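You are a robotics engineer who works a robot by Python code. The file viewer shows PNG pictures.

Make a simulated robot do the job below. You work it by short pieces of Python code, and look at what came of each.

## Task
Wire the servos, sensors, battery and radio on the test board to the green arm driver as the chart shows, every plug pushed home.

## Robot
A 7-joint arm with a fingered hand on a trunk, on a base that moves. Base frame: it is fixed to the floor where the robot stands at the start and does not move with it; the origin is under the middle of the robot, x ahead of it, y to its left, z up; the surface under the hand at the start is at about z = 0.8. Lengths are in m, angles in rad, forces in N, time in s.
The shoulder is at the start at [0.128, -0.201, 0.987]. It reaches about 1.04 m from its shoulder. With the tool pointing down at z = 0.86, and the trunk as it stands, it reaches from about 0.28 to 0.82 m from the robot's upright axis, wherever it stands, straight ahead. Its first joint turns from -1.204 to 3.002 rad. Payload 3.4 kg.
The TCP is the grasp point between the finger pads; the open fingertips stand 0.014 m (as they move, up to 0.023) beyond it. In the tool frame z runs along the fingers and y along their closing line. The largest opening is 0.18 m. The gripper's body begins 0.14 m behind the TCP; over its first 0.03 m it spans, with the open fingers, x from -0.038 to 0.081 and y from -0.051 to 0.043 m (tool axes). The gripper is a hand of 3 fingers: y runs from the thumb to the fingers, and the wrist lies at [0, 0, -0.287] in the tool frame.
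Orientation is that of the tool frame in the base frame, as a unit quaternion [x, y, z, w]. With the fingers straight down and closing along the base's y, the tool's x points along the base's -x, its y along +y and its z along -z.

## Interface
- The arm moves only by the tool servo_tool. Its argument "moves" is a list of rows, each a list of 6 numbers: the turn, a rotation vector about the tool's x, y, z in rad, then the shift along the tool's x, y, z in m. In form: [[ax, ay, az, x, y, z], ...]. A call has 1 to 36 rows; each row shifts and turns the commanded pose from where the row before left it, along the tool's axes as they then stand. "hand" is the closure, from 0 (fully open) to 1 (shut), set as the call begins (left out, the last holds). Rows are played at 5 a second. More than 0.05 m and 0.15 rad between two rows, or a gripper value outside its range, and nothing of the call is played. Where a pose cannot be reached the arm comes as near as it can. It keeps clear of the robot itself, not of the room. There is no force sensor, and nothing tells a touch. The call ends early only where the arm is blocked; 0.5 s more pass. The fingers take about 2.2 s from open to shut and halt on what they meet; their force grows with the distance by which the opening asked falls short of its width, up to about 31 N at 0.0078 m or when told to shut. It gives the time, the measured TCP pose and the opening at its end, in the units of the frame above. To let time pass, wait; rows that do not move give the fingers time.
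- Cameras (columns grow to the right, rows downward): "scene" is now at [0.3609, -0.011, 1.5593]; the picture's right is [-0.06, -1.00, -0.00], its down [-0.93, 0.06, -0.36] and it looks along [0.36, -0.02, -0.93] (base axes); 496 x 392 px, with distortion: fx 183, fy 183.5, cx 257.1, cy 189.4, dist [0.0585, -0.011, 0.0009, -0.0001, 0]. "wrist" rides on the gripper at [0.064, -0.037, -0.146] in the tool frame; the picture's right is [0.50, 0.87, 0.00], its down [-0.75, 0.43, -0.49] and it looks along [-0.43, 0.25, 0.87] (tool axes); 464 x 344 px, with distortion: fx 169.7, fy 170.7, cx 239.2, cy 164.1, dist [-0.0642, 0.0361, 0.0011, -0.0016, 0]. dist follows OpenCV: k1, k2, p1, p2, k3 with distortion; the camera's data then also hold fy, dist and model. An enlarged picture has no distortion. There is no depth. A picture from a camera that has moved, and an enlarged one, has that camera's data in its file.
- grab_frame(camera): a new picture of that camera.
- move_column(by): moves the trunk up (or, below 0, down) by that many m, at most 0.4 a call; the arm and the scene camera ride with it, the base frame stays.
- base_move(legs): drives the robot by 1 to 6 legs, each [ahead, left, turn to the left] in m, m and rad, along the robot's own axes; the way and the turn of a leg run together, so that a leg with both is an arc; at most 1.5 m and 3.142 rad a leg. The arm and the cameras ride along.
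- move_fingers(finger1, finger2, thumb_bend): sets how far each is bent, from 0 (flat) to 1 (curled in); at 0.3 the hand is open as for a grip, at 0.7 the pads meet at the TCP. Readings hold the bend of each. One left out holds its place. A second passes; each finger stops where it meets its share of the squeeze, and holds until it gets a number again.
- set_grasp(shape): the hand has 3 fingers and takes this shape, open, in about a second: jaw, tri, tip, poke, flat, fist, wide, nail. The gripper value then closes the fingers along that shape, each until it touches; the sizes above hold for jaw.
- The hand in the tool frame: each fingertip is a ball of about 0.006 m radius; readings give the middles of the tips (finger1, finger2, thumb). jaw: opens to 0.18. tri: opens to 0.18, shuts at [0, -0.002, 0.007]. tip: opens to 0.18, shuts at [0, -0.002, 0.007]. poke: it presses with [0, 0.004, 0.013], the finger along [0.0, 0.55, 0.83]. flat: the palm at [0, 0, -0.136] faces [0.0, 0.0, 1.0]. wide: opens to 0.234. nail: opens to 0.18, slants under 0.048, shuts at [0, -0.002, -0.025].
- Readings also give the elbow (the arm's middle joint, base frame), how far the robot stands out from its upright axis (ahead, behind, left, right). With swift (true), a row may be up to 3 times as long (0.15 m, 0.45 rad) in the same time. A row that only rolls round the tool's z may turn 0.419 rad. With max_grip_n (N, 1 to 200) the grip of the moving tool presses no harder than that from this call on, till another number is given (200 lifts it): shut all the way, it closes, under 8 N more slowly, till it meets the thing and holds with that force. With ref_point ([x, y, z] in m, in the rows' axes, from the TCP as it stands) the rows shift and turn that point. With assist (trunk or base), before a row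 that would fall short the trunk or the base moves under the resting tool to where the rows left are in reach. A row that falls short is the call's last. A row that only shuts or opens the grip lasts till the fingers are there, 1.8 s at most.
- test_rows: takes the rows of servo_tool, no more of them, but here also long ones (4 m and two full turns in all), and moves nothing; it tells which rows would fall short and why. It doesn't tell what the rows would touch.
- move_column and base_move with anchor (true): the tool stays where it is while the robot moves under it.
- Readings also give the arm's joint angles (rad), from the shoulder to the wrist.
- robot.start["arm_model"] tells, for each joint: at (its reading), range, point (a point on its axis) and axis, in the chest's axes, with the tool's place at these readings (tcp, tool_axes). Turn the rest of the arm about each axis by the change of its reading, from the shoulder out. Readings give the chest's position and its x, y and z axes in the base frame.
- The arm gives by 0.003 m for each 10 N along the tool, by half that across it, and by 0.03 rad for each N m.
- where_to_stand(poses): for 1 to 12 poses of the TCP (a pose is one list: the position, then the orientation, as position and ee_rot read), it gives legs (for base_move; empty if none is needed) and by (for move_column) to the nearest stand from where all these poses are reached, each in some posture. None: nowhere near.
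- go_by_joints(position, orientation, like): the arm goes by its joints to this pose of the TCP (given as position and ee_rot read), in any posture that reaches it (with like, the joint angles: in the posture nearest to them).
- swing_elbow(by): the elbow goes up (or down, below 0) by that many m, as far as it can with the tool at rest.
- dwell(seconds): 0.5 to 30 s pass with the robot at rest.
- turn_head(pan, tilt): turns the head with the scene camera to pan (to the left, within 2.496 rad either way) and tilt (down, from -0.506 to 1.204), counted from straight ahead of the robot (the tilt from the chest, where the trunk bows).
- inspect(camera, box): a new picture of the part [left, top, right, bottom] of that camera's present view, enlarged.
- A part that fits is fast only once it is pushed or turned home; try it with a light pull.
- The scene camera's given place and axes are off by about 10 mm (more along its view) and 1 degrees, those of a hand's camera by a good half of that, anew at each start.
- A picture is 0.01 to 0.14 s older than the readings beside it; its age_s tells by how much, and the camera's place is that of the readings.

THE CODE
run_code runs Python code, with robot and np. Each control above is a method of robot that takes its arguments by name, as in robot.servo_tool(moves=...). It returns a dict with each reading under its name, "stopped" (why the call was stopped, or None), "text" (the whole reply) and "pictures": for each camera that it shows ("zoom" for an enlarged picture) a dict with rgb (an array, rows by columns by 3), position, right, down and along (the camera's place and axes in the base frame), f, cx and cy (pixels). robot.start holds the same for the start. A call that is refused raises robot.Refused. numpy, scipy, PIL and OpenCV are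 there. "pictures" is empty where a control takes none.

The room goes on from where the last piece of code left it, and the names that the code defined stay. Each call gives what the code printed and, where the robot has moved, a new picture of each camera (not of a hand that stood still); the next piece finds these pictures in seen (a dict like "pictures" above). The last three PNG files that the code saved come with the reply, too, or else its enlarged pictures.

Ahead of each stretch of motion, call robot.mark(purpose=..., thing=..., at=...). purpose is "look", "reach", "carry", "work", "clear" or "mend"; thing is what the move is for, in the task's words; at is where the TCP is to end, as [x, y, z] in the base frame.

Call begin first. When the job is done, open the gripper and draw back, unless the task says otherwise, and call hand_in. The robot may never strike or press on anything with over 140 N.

Request:
begin()

```text
The code runs in /workdir/runs/start0.
clock: 0.0
position: [0.3711, -0.2467, 1.057]
ee_rot: [0.0, 1.0, 0.001, 0.0]
finger_gap: 0.1801
shape: jaw
bend: [0.3, 0.3, 0.3]
fingertips: [[0.0828, 0.0473, 0.0069], [-0.0835, 0.0475, 0.0078], [-0.0004, -0.0956, 0.0064]]
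joint angles: [0.614, 2.391, 0.337, 1.972, -0.586, 1.702, 2.086]
elbow: [0.0884, -0.4528, 1.2717]
trunk travel left (down, up): [-0.1, 0.442]
robot x, y, heading: [0.0017, 0.0017, 0.001]
stands out: [0.464, 0.256, 0.238, 0.547]
chest position: [0.1117, -0.0042, 0.9929]
chest axes: [[0.9301, 0.0017, -0.3673], [0.0, 1.0, 0.0046], [0.3673, -0.0043, 0.9301]]
head pan, tilt: [-0.063, 1.201]
at 0 s; pictures: scene, wrist
```

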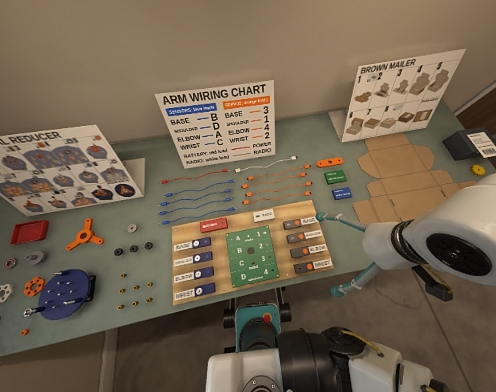

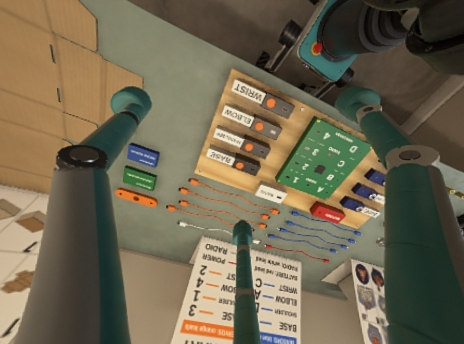

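```python
from PIL import Image
print(robot.start.keys())
print({k:(v if k!='pictures' else None) for k,v in robot.start.items()})
for k,v in robot.start['pictures'].items():
    print(k,{a:b for a,b in v.items() if a!='rgb'})
r=robot.inspect(camera='scene',box=[145,70,295,180]); Image.fromarray(r['pictures']['zoom']['rgb']).save('a.png')
print(r['text'],{a:b for a,b in r['pictures']['zoom'].items() if a!='rgb'})
r=robot.inspect(camera='scene',box=[160,190,345,315]); Image.fromarray(r['pictures']['zoom']['rgb']).save('b.png')
r=robot.inspect(camera='scene',box=[150,145,325,235]); Image.fromarray(r['pictures']['zoom']['rgb']).save('c.png')
```

```text
dict_keys(['stopped', 'text', 'clock', 'position', 'ee_rot', 'finger_gap', 'shape', 'bend', 'fingertips', 'joint angles', 'elbow', 'trunk travel left (down, up)', 'robot x, y, heading', 'stands out', 'chest position', 'chest axes', 'head pan, tilt', 'pictures', 'arm_model'])
{'stopped': None, 'text': 'clock: 0.0\nposition: [0.3711, -0.2467, 1.057]\nee_rot: [0.0, 1.0, 0.001, 0.0]\nfinger_gap: 0.1801\nshape: jaw\nbend: [0.3, 0.3, 0.3]\nfingertips: [[0.0828, 0.0473, 0.0069], [-0.0835, 0.0475, 0.0078], [-0.0004, -0.0956, 0.0064]]\njoint angles: [0.614, 2.391, 0.337, 1.972, -0.586, 1.702, 2.086]\nelbow: [0.0884, -0.4528, 1.2717]\ntrunk travel left (down, up): [-0.1, 0.442]\nrobot x, y, heading: [0.0017, 0.0017, 0.001]\nstands out: [0.464, 0.256, 0.238, 0.547]\nchest position: [0.1117, -0.0042, 0.9929]\nchest axes: [[0.9301, 0.0017, -0.3673], [0.0, 1.0, 0.0046], [0.3673, -0.0043, 0.9301]]\nhead pan, tilt: [-0.063, 1.201]', 'clock': 0.0, 'position': [0.3711, -0.2467, 1.057], 'ee_rot': [0.0, 1.0, 0.001, 0.0], 'finger_gap': 0.1801, 'shape': 'jaw', 'bend': [0.3, 0.3, 0.3], 'fingertips': [[0.0828, 0.0473, 0.0069], [-0.0835, 0.0475, 0.0078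], [-0.0004, -0.0956, 0.0064]], 'joint angles': [0.614, 2.391, 0.337, 1.972, -0.586, 1.702, 2.086], 'elbow': [0.0884, -0.4528, 1.2717], 'trunk travel left (down, up)': [-0.1, 0.442], 'robot x, y, heading': [0.0017, 0.0017, 0.001], 'stands out': [0.464, 0.256, 0.238, 0.547], 'chest position': [0.1117, -0.0042, 0.9929], 'chest axes': [[0.9301, 0.0017, -0.3673], [0.0, 1.0, 0.0046], [0.3673, -0.0043, 0.9301]], 'head pan, tilt': [-0.063, 1.201], 'pictures': None, 'arm_model': {'at': [0.61505, 2.39128, 0.33615, 1.97222, -0.58713, 1.70222, 2.08619], 'range': [[-1.15192, 2.96706], [-0.40143, 2.56563], [-2.56563, 2.56563], [0.03491, 2.51327], [-2.86234, 2.86234], [-2.00713, 2.00713], [-3.00197, 3.00197]], 'point': [[0.0163, -0.1215, 0.0002], [0.0161, -0.1964, 0.0005], [-0.0329, -0.2748, 0.0697], [-0.127, -0.4498, 0.2544], [-0.0457, -0.4112, 0.331], [0.1063, -0.2353, 0.4242], [0.1267, -0.2357, 0.3731]], 'axis': [[-0.0017, -1.0, 0.0043], [-0.8148, -0.0011, -0.5798], [-0.4252, -0.6786, 0.5989], [-0.6408, 0.693, 0.3303], [0.7546, 0.4891, 0.4375], [-0.455, 0.8704, -0.1882], [0.37, -0.0075, -0.929]], 'slides': [False, False, False, False, False, False, False], 'tcp': [0.2126, -0.2374, 0.1573], 'tool_axes': [[-0.929, 0.0006, -0.37], [0.0034, 1.0, -0.0067], [0.37, -0.0075, -0.929]]}}
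scene {'position': array([ 0.3609, -0.011 ,  1.5593]), 'right': array([-0.0623, -0.998 , -0.0044]), 'down': array([-0.9315,  0.0597, -0.3589]), 'along': array([ 0.3584, -0.0183, -0.9334]), 'f': 183.0, 'cx': 257.1, 'cy': 189.4, 'fy': 183.5, 'dist': array([ 0.0585, -0.011 ,  0.0009, -0.0001,  0.    ]), 'model': 'radial', 'age_s': 0.031}
wrist {'position': array([ 0.3067, -0.2837,  1.2035]), 'right': array([-0.5007,  0.8656,  0.0016]), 'down': array([0.7538, 0.4351, 0.4924]), 'along': array([ 0.4255,  0.2478, -0.8704]), 'f': 169.7, 'cx': 239.2, 'cy': 164.1, 'fy': 170.7, 'dist': array([-0.0642,  0.0361,  0.0011, -0.0016,  0.    ]), 'model': 'radial', 'age_s': 0.052}
3.36 times; it has an f, cx and cy of its own {'position': array([ 0.3609, -0.011 ,  1.5593]), 'right': array([-0.0623, -0.998 , -0.0044]), 'down': array([-0.9315,  0.0597, -0.3589]), 'along': array([ 0.3584, -0.0183, -0.9334]), 'f': 614.3, 'cx': 369.0, 'cy': 404.8, 'age_s': 0.031}
at 0 s; pictures: a.png, b.png, c.png
```

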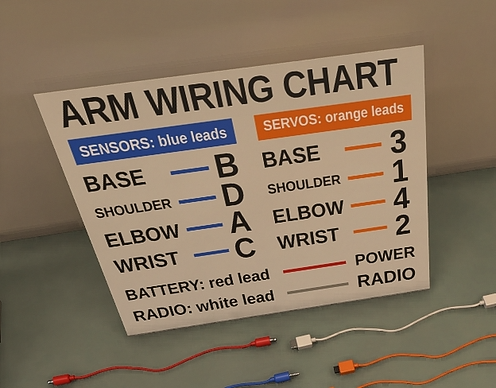

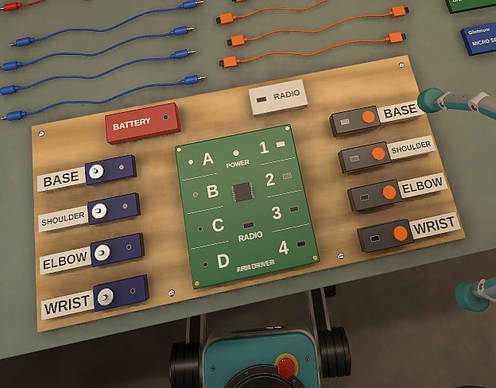

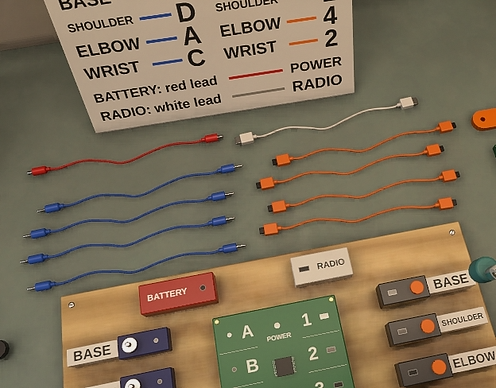

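```python
def zoom(cam,box,fn=None,scale=2):
    r=robot.inspect(camera=cam,box=box); p=r['pictures']['zoom']
    if fn:
        im=Image.fromarray(p['rgb']); im=im.resize((im.width*scale,im.height*scale),Image.BICUBIC); im.save(fn)
    return p
z1=zoom('scene',[155,160,240,228],'a.png')
z2=zoom('scene',[230,148,315,215],'b.png')
z3=zoom('scene',[210,215,295,290],'c.png')
for z in (z1,z2,z3): print(z['rgb'].shape,z['f'],z['cx'],z['cy'])
```

```text
(388, 496, 3) 1049.8 584.7 167.6
(388, 496, 3) 1065.9 158.9 239.6
(388, 496, 3) 969.5 272.1 -134.5
at 0 s; pictures: a.png, b.png, c.png
```

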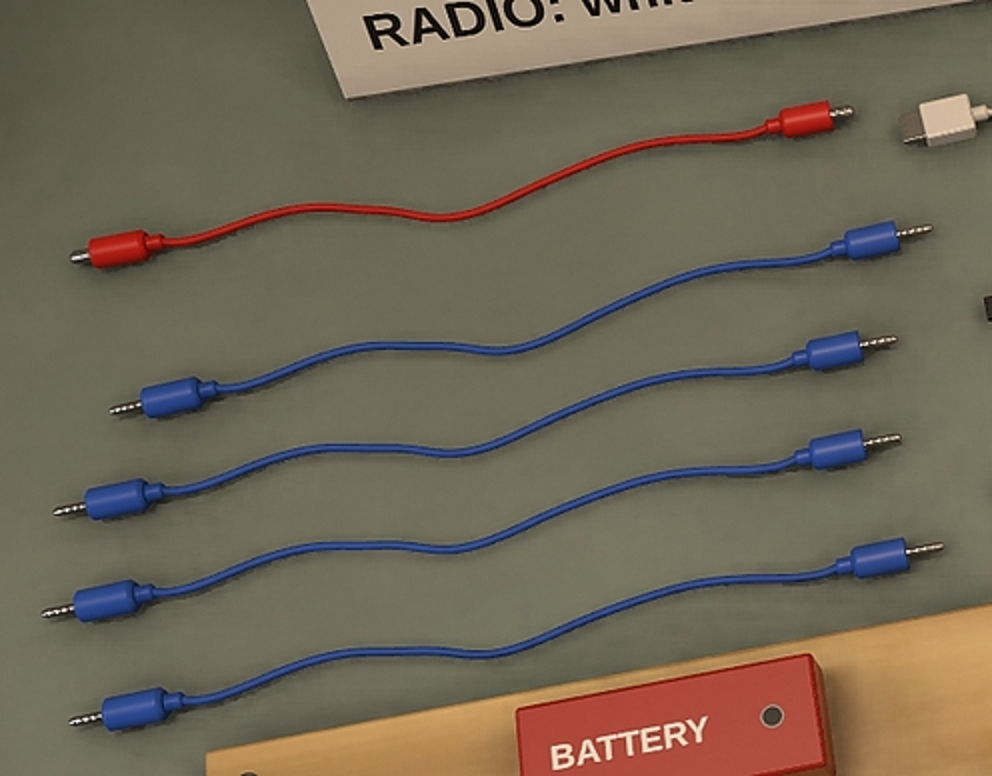

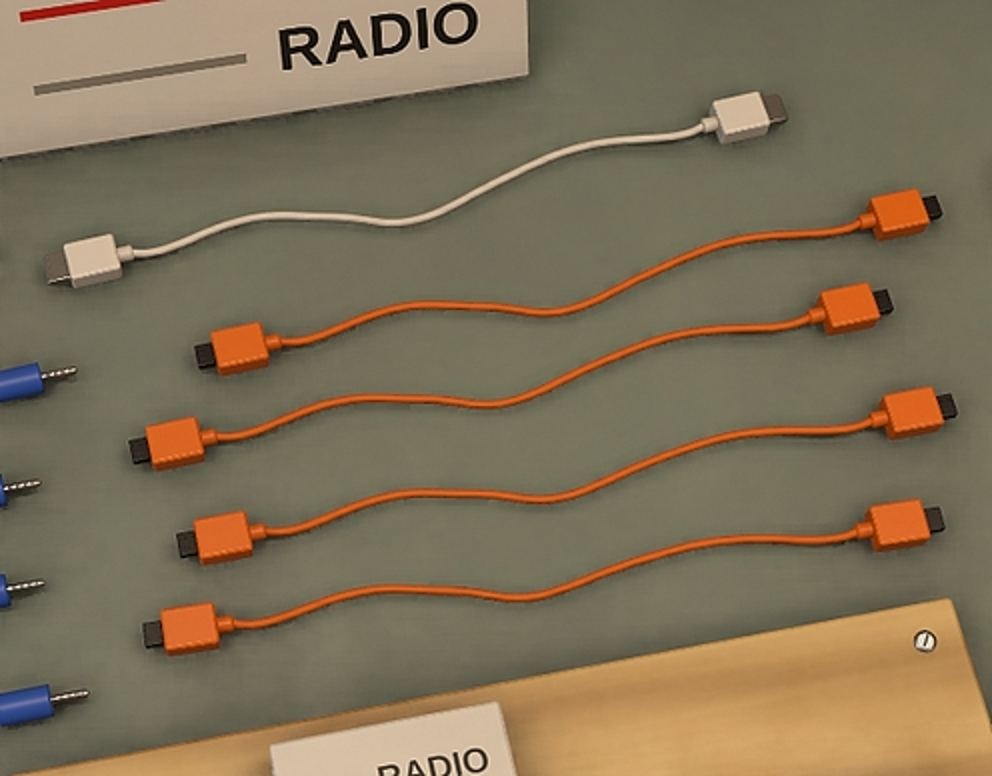

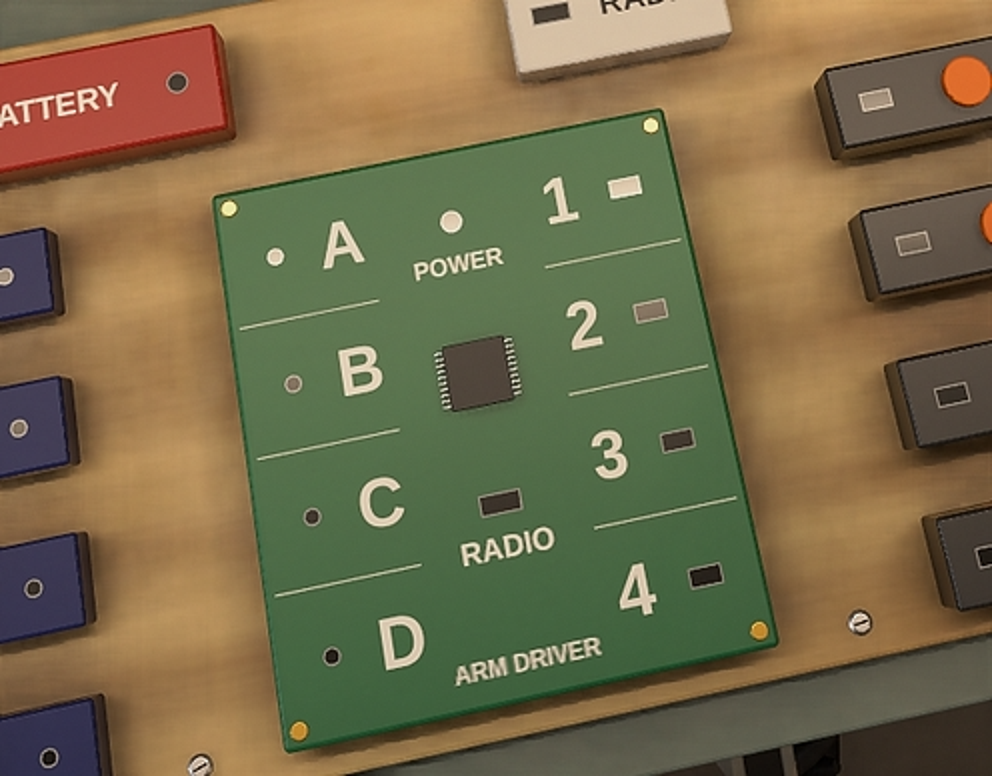

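```python
import time
z4=zoom('scene',[305,170,496,320],'a.png')
z5=zoom('wrist',[190,60,390,210],'b.png')
z6=zoom('wrist',[170,165,290,255],'c.png')
```

```text
at 0 s; pictures: a.png, b.png, c.png
```

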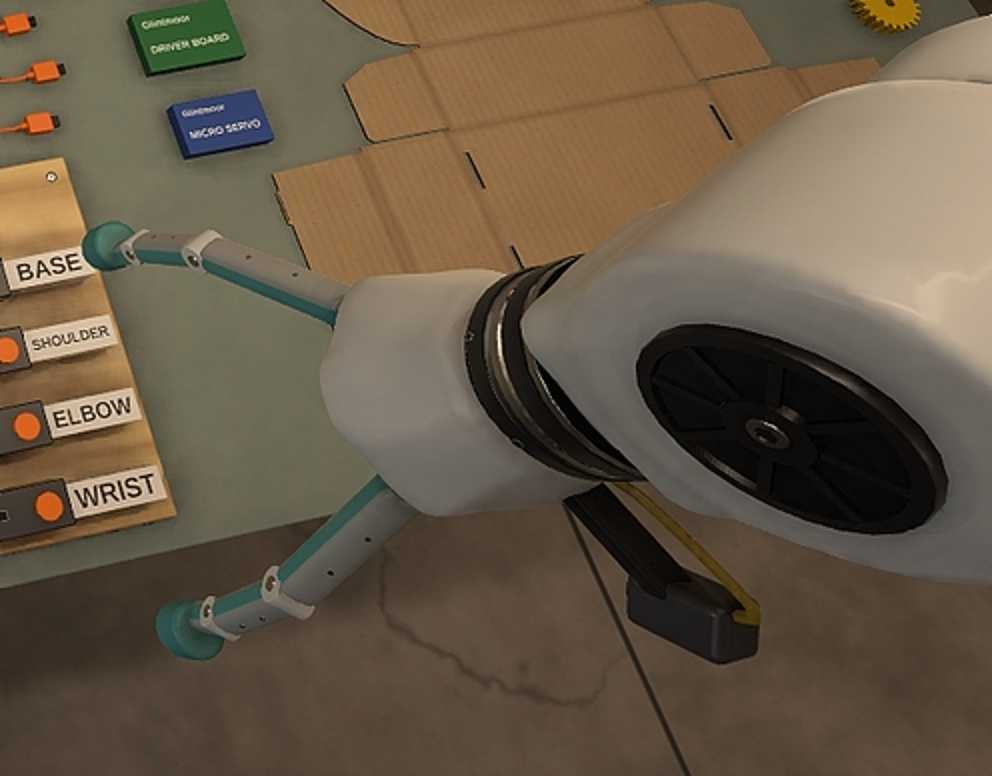

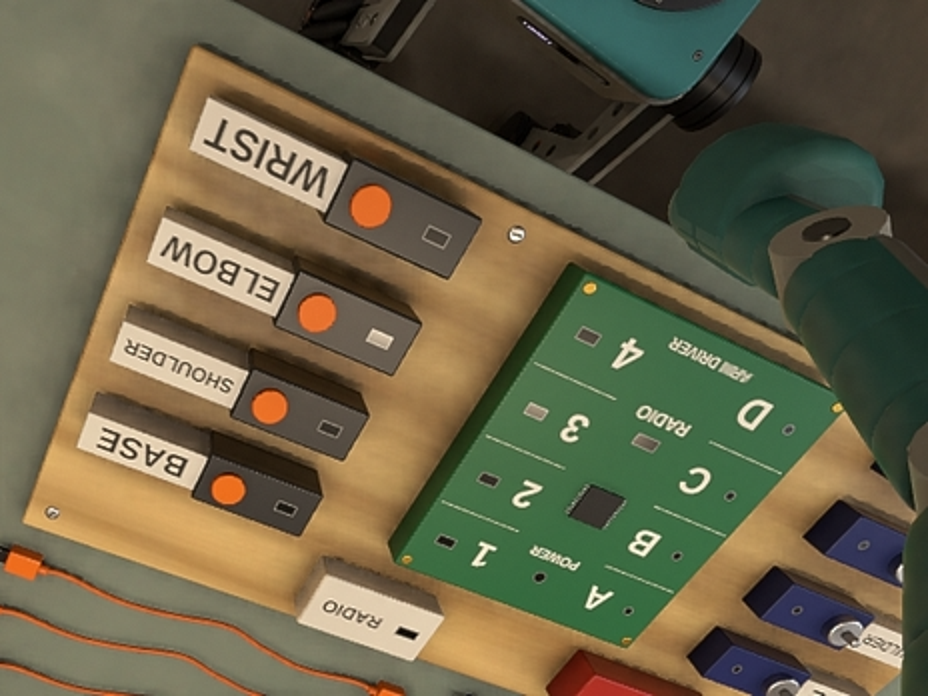

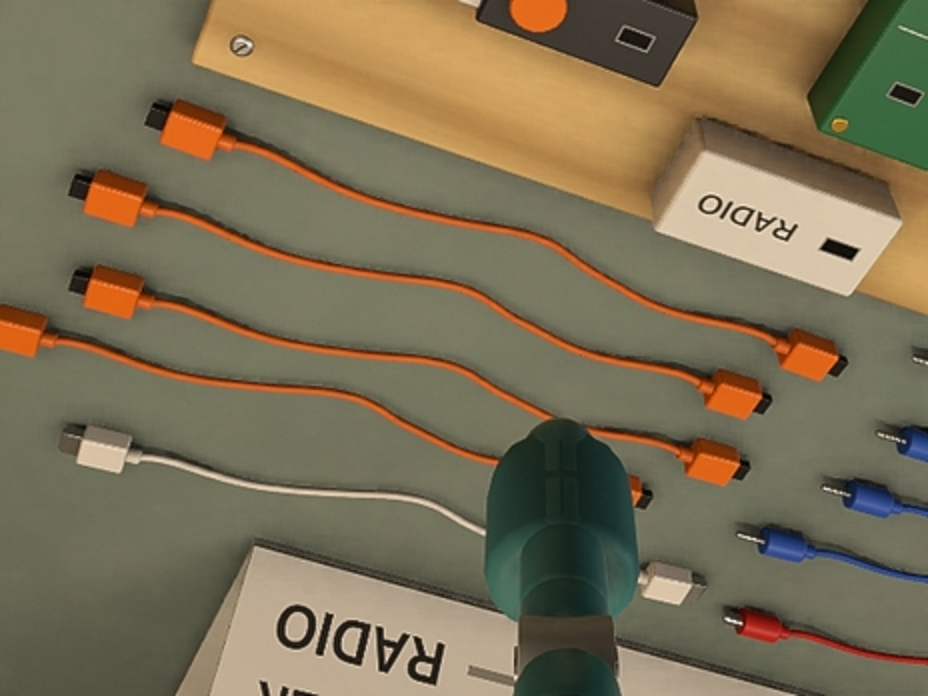

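```python
za=zoom('wrist',[85,70,185,180],None)
zb=zoom('wrist',[325,70,425,180],None)
zc=zoom('wrist',[203,205,283,290],None)
zd=zoom('scene',[305,195,385,255],None)
ze=zoom('scene',[320,255,400,315],None)
def mont(ims,fn,cols=None,scale=1):
    ims=[Image.fromarray(i) if isinstance(i,np.ndarray) else i for i in ims]
    cols=cols or len(ims); rows=(len(ims)+cols-1)//cols
    w=max(i.width for i in ims);h=max(i.height for i in ims)
    M=Image.new('RGB',(w*cols,h*rows))
    for k,i in enumerate(ims): M.paste(i,((k%cols)*w,(k//cols)*h))
    if scale!=1: M=M.resize((int(M.width*scale),int(M.height*scale)),Image.BICUBIC)
    M.save(fn)
mont([z['rgb'] for z in (za,zb,zc,zd,ze)],'a.png',3)
```

```text
at 0 s; pictures: a.png
```

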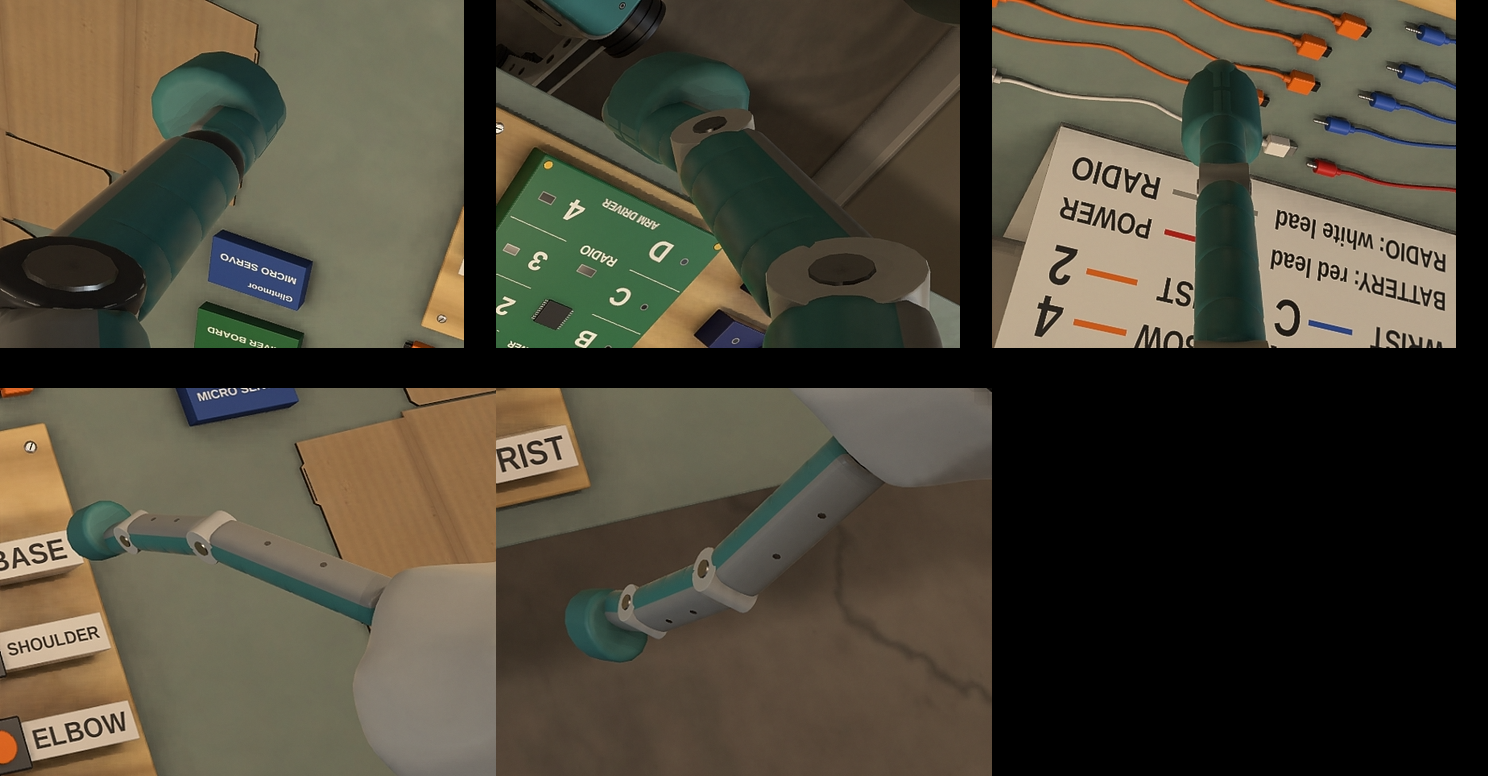

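```python
lib=r'''
import numpy as np, cv2, pickle
from PIL import Image, ImageDraw
from scipy.spatial.transform import Rotation as Rot
from scipy.optimize import least_squares
np.set_printoptions(precision=4,suppress=True,linewidth=160)
def unit(v):
    v=np.asarray(v,float); return v/np.linalg.norm(v)
def camR(p):
    M=np.stack([p['right'],p['down'],p['along']],1).astype(float)
    u,s,vt=np.linalg.svd(M); return u@vt
CAL={'scene':np.zeros(6),'wrist':np.zeros(6)}   # rotvec, shift in camera axes
def campose(p,cal=None):
    c=CAL[p['cam']] if cal is None else cal
    R=camR(p); return R@Rot.from_rotvec(c[:3]).as_matrix(), np.array(p['position'])+R@c[3:6]
def proj(p,X,cal=None):
    R,t=campose(p,cal); Y=(np.atleast_2d(X)-t)@R
    x=Y[:,0]/Y[:,2]; y=Y[:,1]/Y[:,2]
    if 'dist' in p:
        k1,k2,p1,p2,k3=p['dist']; r2=x*x+y*y; g=1+k1*r2+k2*r2*r2+k3*r2**3
        x,y=x*g+2*p1*x*y+p2*(r2+2*x*x), y*g+p1*(r2+2*y*y)+2*p2*x*y
    uv=np.stack([p['f']*x+p['cx'],p.get('fy',p['f'])*y+p['cy']],1)
    return uv if np.ndim(X)>1 else uv[0]
def ray(p,uv,cal=None):
    R,t=campose(p,cal)
    if 'dist' in p:
        K=np.array([[p['f'],0,p['cx']],[0,p['fy'],p['cy']],[0,0,1]])
        x,y=cv2.undistortPoints(np.array([[uv]],float),K,np.array(p['dist'],float))[0,0]
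    else: x,y=(uv[0]-p['cx'])/p['f'],(uv[1]-p['cy'])/p['f']
    return t,unit(R@np.array([x,y,1]))
def onz(p,uv,z):
    t,d=ray(p,uv); return t+d*(z-t[2])/d[2]
def tri(rays):
    A=np.zeros((3,3));b=np.zeros(3)
    for t,d in rays:
        P=np.eye(3)-np.outer(d,d);A+=P;b+=P@t
    X=np.linalg.solve(A,b); return X,[np.linalg.norm(np.cross(X-t,d)) for t,d in rays]
FULL={}
def full(cam):
    r=robot.grab_frame(camera=cam); p=r['pictures'][cam]; p['cam']=cam; FULL[cam]=p; return p
def zoom(cam,box):
    r=robot.inspect(camera=cam,box=[float(b) for b in box]); p=r['pictures']['zoom']; p['cam']=cam; return p
SZ={'scene':(496,392),'wrist':(464,344)}
def zoomat(cam,X,k=6):
    W,H=SZ[cam]; u,v=proj(FULL[cam],X); w,h=W/k/2,H/k/2
    u=np.clip(u,w,W-w); v=np.clip(v,h,H-h)
    return zoom(cam,[u-w,v-h,u+w,v+h])
def tiles(cam,pts,k=6):
    W,H=SZ[cam]; uv=proj(FULL[cam],np.array(pts)); lo=np.maximum(uv.min(0)-2,0); hi=np.minimum(uv.max(0)+2,[W,H])
    w,h=W/k,H/k; nx=max(1,int(np.ceil((hi[0]-lo[0]-w)/(w*.8)))+1); ny=max(1,int(np.ceil((hi[1]-lo[1]-h)/(h*.8)))+1)
    us=np.linspace(lo[0],hi[0]-w,nx) if nx>1 else [(lo[0]+hi[0]-w)/2]
    vs=np.linspace(lo[1],hi[1]-h,ny) if ny>1 else [(lo[1]+hi[1]-h)/2]
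    out=[]
    for u in us:
        for v in vs:
            u=np.clip(u,0,W-w);v=np.clip(v,0,H-h); out.append(zoom(cam,[u,v,u+w,v+h]))
    return out
def sample(ps,X):
    sh=X.shape[:2]; best=np.full(sh,-1.); out=np.zeros(sh+(3,),np.uint8)
    for p in ps:
        uv=proj(p,X.reshape(-1,3)).reshape(sh+(2,)).astype(np.float32); H,W=p['rgb'].shape[:2]
        m=np.minimum(np.minimum(uv[...,0],W-1-uv[...,0]),np.minimum(uv[...,1],H-1-uv[...,1]))
        sel=(m>best)&(m>=0)
        if sel.any():
            im=cv2.remap(np.ascontiguousarray(p['rgb']),uv[...,0],uv[...,1],cv2.INTER_CUBIC); out[sel]=im[sel]; best[sel]=m[sel]
    return out
def ortho(ps,x0,x1,y0,y1,z,res=0.0005):
    xs=np.arange(x1,x0,-res); ys=np.arange(y1,y0,-res)
    X=np.stack(np.broadcast_arrays(xs[:,None],ys[None,:],z),-1).astype(float)
    return sample(ps,X)
def grid(im,x1,y1,res,step=0.05):
    im=Image.fromarray(im); d=ImageDraw.Draw(im)
    for x in np.arange(np.floor(x1/step)*step,x1-im.height*res,-step):
        v=(x1-x)/res; d.line([0,v,8,v],fill='yellow'); d.text((10,v-5),'%.3f'%x,fill='yellow')
    for y in np.arange(np.floor(y1/step)*step,y1-im.width*res,-step):
        u=(y1-y)/res; d.line([u,0,u,8],fill='yellow'); d.text((u-14,10),'%.3f'%y,fill='yellow')
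    return im
def mont(ims,fn,cols=None,scale=1):
    ims=[Image.fromarray(i) if isinstance(i,np.ndarray) else i for i in ims]
    cols=cols or len(ims); rows=(len(ims)+cols-1)//cols
    w=max(i.width for i in ims);h=max(i.height for i in ims)
    M=Image.new('RGB',(w*cols,h*rows))
    for k,i in enumerate(ims): M.paste(i,((k%cols)*w,(k//cols)*h))
    if scale!=1: M=M.resize((int(M.width*scale),int(M.height*scale)),Image.BICUBIC)
    M.save(fn)
'''
exec(lib); open('lib.py','w').write(lib)
full('scene');full('wrist')
cor=[[x,y,0.8] for x in (0.28,0.76) for y in (-0.33,0.40)]
S0=tiles('scene',cor); W0=tiles('wrist',cor); print(len(S0),len(W0))
grid(ortho(S0,0.28,0.76,-0.33,0.40,0.8),0.76,0.40,0.0005).save('a.png')
grid(ortho(W0,0.28,0.76,-0.33,0.40,0.8),0.76,0.40,0.0005).save('b.png')
print(robot.grab_frame(camera='wrist').keys())
```

```text
9 25
dict_keys(['stopped', 'text', 'taken', 'pictures'])
at 0 s; pictures: a.png, b.png
```

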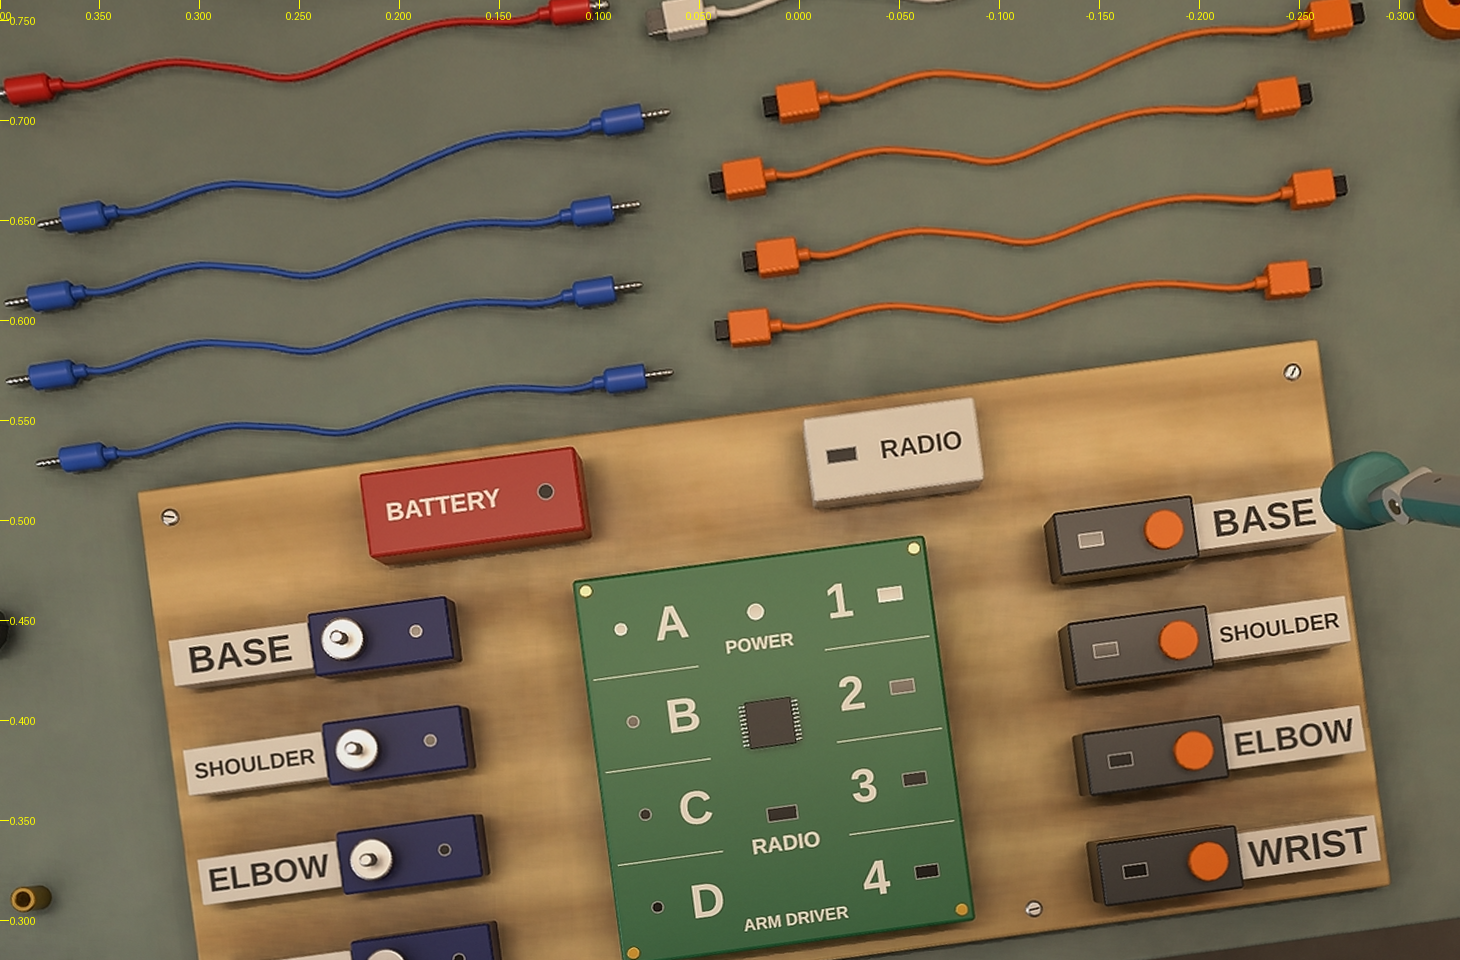

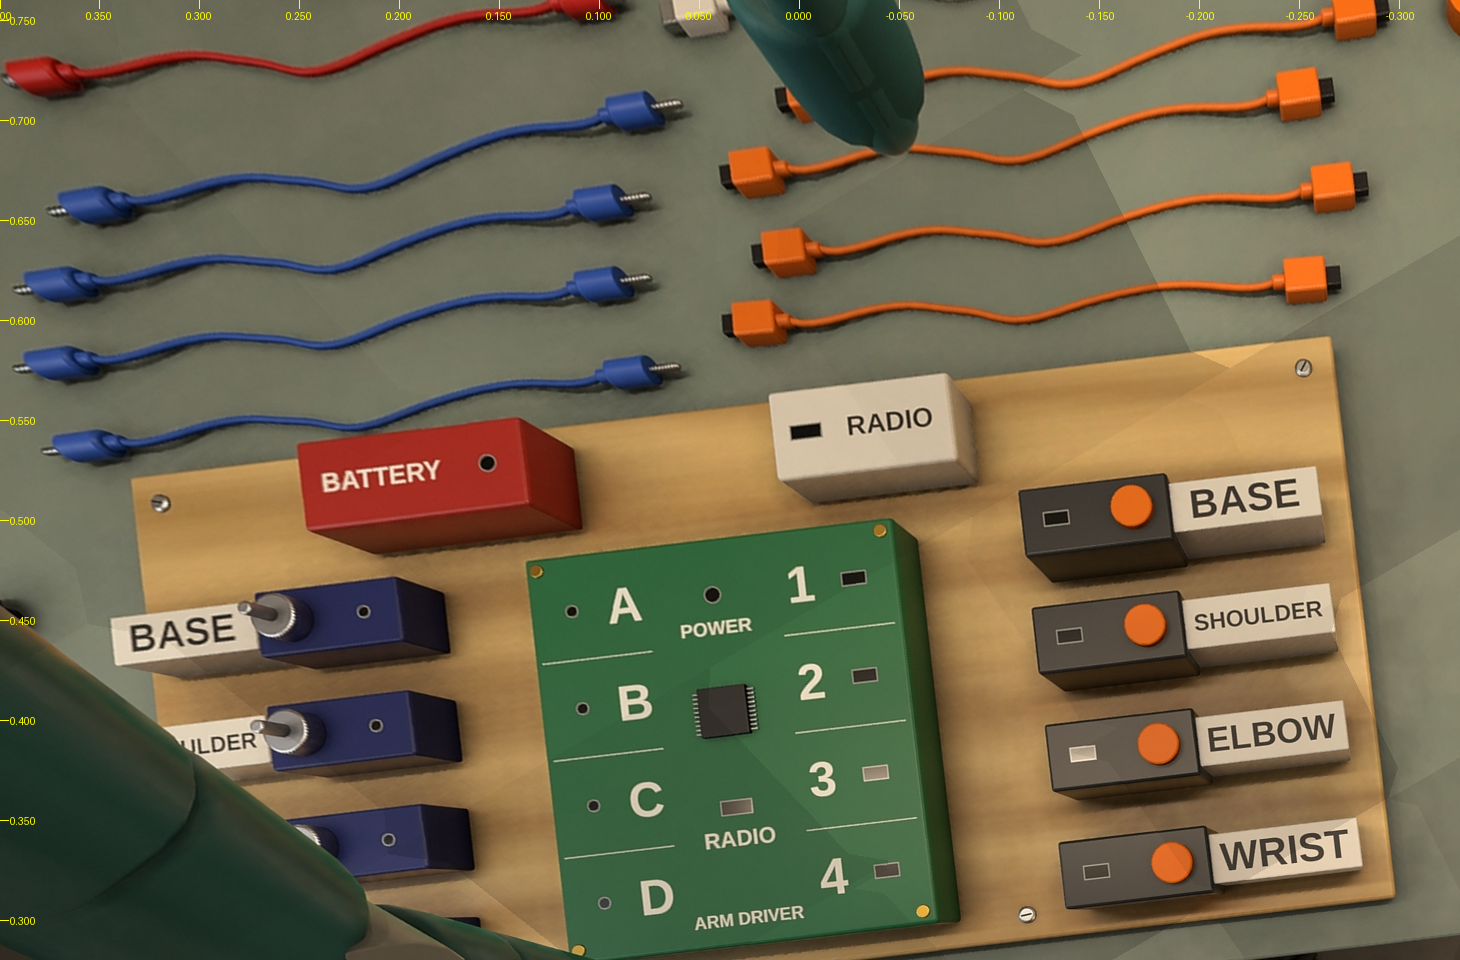

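```python
lib2=r'''
from scipy.signal import fftconvolve
def patch(ps,X,half,res,ex=(1,0,0),ey=(0,1,0)):
    n=int(round(half/res)); g=np.arange(n,-n-1,-1)*res
    P=np.asarray(X)[None,None,:]+g[:,None,None]*np.array(ex)+g[None,:,None]*np.array(ey)
    return sample(ps,P),g
def symcenter(ps,X,hx,hy,search=0.002,res=0.0001,yaw=0.0,rnd=False):
    ex=np.array([np.cos(yaw),np.sin(yaw),0]);ey=np.array([-np.sin(yaw),np.cos(yaw),0])
    X=np.array(X,float); sc=0
    for it,s in enumerate((search,0.0006,0.0003)):
        im,g=patch(ps,X,max(hx,hy)+s+0.001,res,ex,ey)
        if (im.sum(2)==0).mean()>0.2: return None,0
        f=cv2.GaussianBlur(im.astype(np.float32),(0,0),2.0)
        gx=cv2.Sobel(f,cv2.CV_32F,1,0);gy=cv2.Sobel(f,cv2.CV_32F,0,1)
        m=s if it==0 else 0.0
        if rnd: w=(np.hypot(g[:,None],g[None,:])<hx+m)
        else: w=(abs(g[:,None])<hx+m)&(abs(g[None,:])<hy+m)
        w=cv2.GaussianBlur(w.astype(np.float32),(0,0),2)
        G=np.concatenate([gx,gy],2)*w[...,None]
        C=-sum(fftconvolve(G[...,k],G[...,k]) for k in range(6))/((G**2).sum()+1e-9)
        n=len(g)-1; k=int(2*s/res); sub=C[n-k:n+k+1,n-k:n+k+1]
        i,j=np.unravel_index(sub.argmax(),sub.shape); sc=sub[i,j]; i+=n-k;j+=n-k
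        di=0.5*(C[i-1,j]-C[i+1,j])/(C[i-1,j]-2*C[i,j]+C[i+1,j]); dj=0.5*(C[i,j-1]-C[i,j+1])/(C[i,j-1]-2*C[i,j]+C[i,j+1])
        X=X-ex*(i+np.clip(di,-1,1)-n)/2*res-ey*(j+np.clip(dj,-1,1)-n)/2*res
    return X,float(sc)
def ftype(n):
    if n in('d1','d2','d3','d4') or n.startswith('sv'): return dict(hx=0.0048,hy=0.0075)
    if n in('dR','rad'): return dict(hx=0.005,hy=0.009)
    if n in('dP','bat'): return dict(hx=0.0056,hy=0.0056,rnd=True)
    if n.startswith('disc'): return dict(hx=0.0105,hy=0.0105,rnd=True)
    if n.startswith('scr'): return dict(hx=0.0056,hy=0.0056,rnd=True)
    if n.startswith('g'): return dict(hx=0.0038,hy=0.0038,rnd=True)
    return dict(hx=0.0046,hy=0.0046,rnd=True)
def camdir(p,X):
    R,t=campose(p); Y=(X-t)@R; return Y[:2]/Y[2]
def meta(p): return {k:v for k,v in p.items() if k!='rgb'}
'''
exec(lib2); open('lib.py','a').write(lib2)
px={'dA':((620,629),(571,611)),'dB':((632,721),(582,708)),'dC':((645,814),(593,805)),'dD':((657,907),(604,903)),
'dP':((755,611),(712,595)),'dR':((782,813),(736,807)),'d1':((890,594),(853,578)),'d2':((902,686),(864,675)),'d3':((914,779),(875,773)),'d4':((927,871),(887,870)),
'bat':((545,491),(487,463)),'rad':((841,454),(805,430)),'svB':((1091,539),(1056,518)),'svS':((1105,649),(1069,635)),'svE':((1120,760),(1082,753)),'svW':((1135,870),(1096,871)),
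'snB':((416,631),(363,611)),'snS':((430,740),(376,725)),'snE':((444,849),(388,839)),
'scr1':((170,517),(160,503)),'scr2':((1292,371),(1303,367)),'scr3':((1033,908),(1027,914)),
'g1':((585,591),(535,571)),'g2':((913,548),(879,530)),'g3':((961,909),(922,911)),'g4':((633,953),(578,950)),
'discB':((1163,529),(1131,506)),'discS':((1178,639),(1144,624)),'discE':((1193,750),(1158,743)),'discW':((1208,861),(1171,862))}
o2w=lambda uv: np.array([0.76-uv[1]*.0005,0.40-uv[0]*.0005,0.8])
YAW=0.129
F={};VIEWS=[dict(p=meta(S0[0]),obs={},base=0),dict(p=meta(W0[0]),obs={},base=0)]
for n,(a,b) in px.items():
    rays=[];scs=[]
    for ps,uv,V in ((S0,a,VIEWS[0]),(W0,b,VIEWS[1])):
        X,sc=symcenter(ps,o2w(uv),yaw=YAW,search=0.001,**ftype(n)); t=campose(ps[0])[1]; rays.append((t,unit(X-t))); scs.append(sc)
        V['obs'][n]=camdir(ps[0],X)
    F[n],e=tri(rays); print(n,F[n],np.round(e[0]*1e3,2),np.round(scs,2))
```

```text
dA [0.4431 0.0858 0.8291] 0.77 [0.98 0.98]
dB [0.3982 0.0799 0.8299] 0.38 [0.95 0.97]
dC [0.3534 0.074  0.8307] 0.1 [0.94 0.98]
dD [0.3087 0.068  0.8316] 0.2 [0.94 0.98]
dP [0.4513 0.021  0.8284] 0.48 [0.97 0.98]
dR [0.3534 0.0083 0.8301] 0.42 [0.92 0.96]
d1 [ 0.4598 -0.0437  0.827 ] 0.34 [0.97 0.97]
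d2 [ 0.4148 -0.0494  0.8276] 0.18 [0.9  0.99]
d3 [ 0.3697 -0.0552  0.8286] 0.72 [0.92 0.98]
d4 [ 0.3248 -0.0611  0.8295] 1.15 [0.94 0.97]
bat [0.5091 0.1209 0.833 ] 1.44 [0.99 0.99]
rad [ 0.5277 -0.0208  0.8266] 1.19 [0.94 0.99]
svB [ 0.4854 -0.14    0.8317] 0.47 [0.94 0.98]
svS [ 0.4318 -0.1465  0.8321] 0.32 [0.96 0.99]
svE [ 0.3782 -0.1532  0.8332] 1.11 [0.97 0.95]
svW [ 0.3247 -0.16    0.8346] 1.84 [0.95 1.  ]
snB [0.443  0.1846 0.8274] 1.38 [0.96 0.97]
snS [0.39   0.1776 0.8283] 1.08 [0.98 0.98]
snE [0.3371 0.1705 0.8293] 0.81 [0.98 0.98]
scr1 [0.5028 0.3127 0.8045] 1.95 [0.52 0.44]
scr2 [ 0.5774 -0.2496  0.7948] 2.32 [0.61 0.37]
scr3 [ 0.3045 -0.1157  0.8061] 1.64 [0.67 0.83]
g1 [0.4615 0.1026 0.8289] 0.86 [0.93 0.35]
g2 [ 0.4822 -0.0554  0.8262] 0.5 [0.94 0.63]
g3 [ 0.3063 -0.0778  0.8298] 1.48 [0.92 0.95]
g4 [0.2869 0.0795 0.8322] 0.08 [0.89 0.73]
discB [ 0.4903 -0.1748  0.8333] 0.63 [0.83 0.92]
discS [ 0.4366 -0.1814  0.8332] 0.22 [0.88 0.91]
discE [ 0.3827 -0.1881  0.834 ] 1.24 [0.93 0.83]
discW [ 0.329  -0.1948  0.8355] 2.05 [0.92 0.89]
at 0 s; pictures: none, as the robot has not moved
```

```python
lib3=r'''
def zgroup(n):
    if n.startswith('disc'): return 'disc'
    if n.startswith('d'): return 'drv'
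    if n.startswith('sv'): return 'sv'
    if n.startswith('sn'): return 'sn'
    if n.startswith('scr'): return 'scr'
    if n.startswith('g'): return 'g'
    return n
def bundle(views,verbose=True,fit_f=False):
    names=[n for n in F]; groups=sorted(set(map(zgroup,names))); nb=max(v['base'] for v in views)
    x0=np.concatenate([CAL['scene'],CAL['wrist'],np.concatenate([F[n][:2] for n in names]),[np.mean([F[n][2] for n in names if zgroup(n)==g]) for g in groups],np.zeros(6*len(views)),np.zeros(3*nb)])
    N=len(names);Gn=len(groups); gi=np.array([groups.index(zgroup(n)) for n in names])
    pre=[(camR(v['p']),np.array(v['p']['position']),np.array([names.index(n) for n in v['obs']],int),np.array(list(v['obs'].values())),np.array([4. if n[0]=='g' or n[:3] in('scr','dis') else 1. for n in v['obs']])) for v in views]
    def unpack(x):
        P=np.c_[x[12:12+2*N].reshape(-1,2),x[12+2*N:12+2*N+Gn][gi]]; o=12+2*N+Gn
        return P,x[o:o+6*len(views)].reshape(-1,6),np.r_[np.zeros(3),x[o+6*len(views):]].reshape(-1,3)
    def res(x,rep=False):
        P,D,B=unpack(x); out=[x[:3]/.012,x[3:6]/.008,x[6:9]/.007,x[9:12]/.005,(B[1:]/[.003,.003,.003]).ravel()]; reps=[]
        for v,(R,t,idx,ob,w),d in zip(views,pre,D):
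            c=(x[:6] if v['p']['cam']=='scene' else x[6:12])+d; b=B[v['base']]
            Rb=Rot.from_rotvec([0,0,b[2]]).as_matrix()
            Rc=Rb@R@Rot.from_rotvec(c[:3]).as_matrix(); tc=Rb@(t+R@c[3:])+[b[0],b[1],0]
            Y=(P[idx]-tc)@Rc; e=(Y[:,:2]/Y[:,2:]-ob)
            sg=np.hypot(0.0003,0.00006/Y[:,2])*w
            out+= [(e/sg[:,None]).ravel(),d[:3]/.0015,d[3:]/.0004]
            reps.append((v['p']['cam'],len(idx),round(float(np.sqrt(((e[w==1]*Y[w==1,2:])**2).mean())*1e3),3),(d*1e3).round(1)))
        return reps if rep else np.concatenate(out)
    s=least_squares(res,x0,loss='soft_l1',f_scale=2.,x_scale=0.001); P,D,B=unpack(s.x)
    CAL['scene']=s.x[:6].copy();CAL['wrist']=s.x[6:12].copy()
    for n,p in zip(names,P): F[n]=p
    sd=np.sqrt(np.diag(np.linalg.pinv(s.jac.T@s.jac)))
    if verbose:
        print('cal',CAL,'sd',sd[:12]*1e3); print({g:round(z,4) for g,z in zip(groups,s.x[12+2*N:])},'B',B[1:]*1e3)
        for r in res(s.x,True)[-verbose*8:]: print(r)
    return D,B
AM=robot.start['arm_model']; Q0=np.array(AM['at']); QR=np.array(AM['range']); PT=np.array(AM['point']); AX=np.array([unit(a) for a in AM['axis']])
def fk(q):
    R=np.eye(3);t=np.zeros(3);pts=[];axs=[]
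    for i in range(7):
        pts.append(R@PT[i]+t);axs.append(R@AX[i])
        Ri=Rot.from_rotvec(AX[i]*(q[i]-Q0[i])).as_matrix(); t=t+R@(PT[i]-Ri@PT[i]); R=R@Ri
    return R@np.array(AM['tcp'])+t, R@TA, np.array(pts),np.array(axs)
u_,s_,v_=np.linalg.svd(np.array(AM['tool_axes']).T); TA=u_@v_
def ik(p,R,q,chest,iters=60,null=0.0):
    cp,cR=chest; p=cR.T@(p-cp);R=cR.T@R;q=np.array(q,float); mid=QR.mean(1);rng=(QR[:,1]-QR[:,0])/2
    for k in range(iters):
        t,Rt,pts,axs=fk(q); e=np.r_[p-t,0.3*Rot.from_matrix(R@Rt.T).as_rotvec()]
        if np.linalg.norm(e)<2e-4 and (null==0 or k>10): break
        J=np.r_[np.cross(axs,t-pts).T,0.3*axs.T]; Jp=J.T@np.linalg.inv(J@J.T+1e-4*np.eye(6)); dq=Jp@e
        if null and k<iters-8: dq+=(np.eye(7)-Jp@J)@(-null*((q-mid)/rng)**5)
        q=np.clip(q+dq*min(1,0.3/(abs(dq).max()+1e-9)),QR[:,0],QR[:,1])
    return q,np.linalg.norm(e),pts@cR.T+cp
def chest_of(r): return np.array(r['chest position']),np.array(r['chest axes']).T
'''
exec(lib3); open('lib.py','a').write(lib3)
bundle(VIEWS)
for n in F: print(n,F[n])
ch=chest_of(robot.start); t,R,pts,axs=fk(robot.start['joint angles']); print(ch[1]@t+ch[0],ch[1]@R,pts@ch[1].T+ch[0])
```

```text
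cal {'scene': array([ 0.0049,  0.0131,  0.0087, -0.0003,  0.0036, -0.0014]), 'wrist': array([-0.0058,  0.0045, -0.0012, -0.0009,  0.001 ,  0.0006])} sd [5.4309 5.8762 6.2562 6.2459 5.6329 6.6584 2.2554 3.7701 5.5023 4.553  4.7643 4.5188]
{'bat': np.float64(0.8477), 'disc': np.float64(0.8538), 'drv': np.float64(0.8433), 'g': np.float64(0.8432), 'rad': np.float64(0.8433), 'scr': np.float64(0.8211), 'sn': np.float64(0.8413), 'sv': np.float64(0.851)} B []
('scene', 30, 0.033, array([ 0.1,  0.2,  0.1, -0. ,  0. , -0. ]))
('wrist', 30, 0.015, array([-0.2,  0.2, -0.1, -0. ,  0. ,  0. ]))
dA [0.4411 0.0767 0.8433]
dB [0.3974 0.0714 0.8433]
dC [0.3537 0.0662 0.8433]
dD [0.31   0.061  0.8433]
dP [0.4487 0.0131 0.8433]
dR [0.3533 0.0017 0.8433]
d1 [ 0.4563 -0.0505  0.8433]
d2 [ 0.4126 -0.0557  0.8433]
d3 [ 0.3688 -0.0609  0.8433]
d4 [ 0.3251 -0.0662  0.8433]
bat [0.5055 0.1104 0.8477]
rad [ 0.5222 -0.0285  0.8433]
svB [ 0.4795 -0.1445  0.851 ]
svS [ 0.4279 -0.1506  0.851 ]
svE [ 0.3762 -0.1567  0.851 ]
svW [ 0.3245 -0.1629  0.851 ]
snB [0.4417 0.1735 0.8413]
snS [0.39   0.1673 0.8413]
snE [0.3383 0.1612 0.8413]
scr1 [0.5    0.2967 0.8211]
scr2 [ 0.5654 -0.25    0.8211]
scr3 [ 0.3053 -0.1194  0.8211]
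g1 [0.4592 0.093  0.8432]
g2 [ 0.4777 -0.0621  0.8432]
g3 [ 0.3069 -0.0823  0.8432]
g4 [0.2888 0.0727 0.8432]
discB [ 0.4836 -0.1782  0.8538]
discS [ 0.4319 -0.1844  0.8538]
discE [ 0.3801 -0.1905  0.8538]
discW [ 0.3285 -0.1967  0.8538]
[ 0.3672 -0.2415  1.06  ] [[-1.     -0.0002  0.0022]
 [-0.0002  1.     -0.0016]
 [-0.0022 -0.0016 -1.    ]] [[ 0.1269 -0.1257  0.9865]
 [ 0.1269 -0.2006  0.9865]
 [ 0.1068 -0.2794  1.0685]
 [ 0.0873 -0.4554  1.2741]
 [ 0.1911 -0.4169  1.3156]
 [ 0.3666 -0.2411  1.3473]
 [ 0.3667 -0.2411  1.2923]]
at 0 s; pictures: none, as the robot has not moved
```

```python
p=zoom('scene',[0,230,330,392]); p2=zoom('scene',[0,0,496,392]); p3=zoom('wrist',[240,0,464,170])
mont([p['rgb'],p3['rgb']],'a.png',2,scale=1.6)
Image.fromarray(FULL['scene']['rgb']).resize((1488,1176),Image.BICUBIC).save('b.png')
for uv in [(0,356),(100,332),(200,305),(330,277)]: print(onz(FULL['scene'],uv,0.81))
for uv in [(108,340),(103,390)]: print(onz(FULL['scene'],uv,0.0))
```

```text
[0.164  0.7877 0.81  ]
[0.1952 0.5062 0.81  ]
[0.2371 0.1927 0.81  ]
[ 0.288  -0.2755  0.81  ]
[-0.0287  1.0023  0.    ]
[-0.2727  0.9723  0.    ]
at 0 s; pictures: a.png, b.png
```

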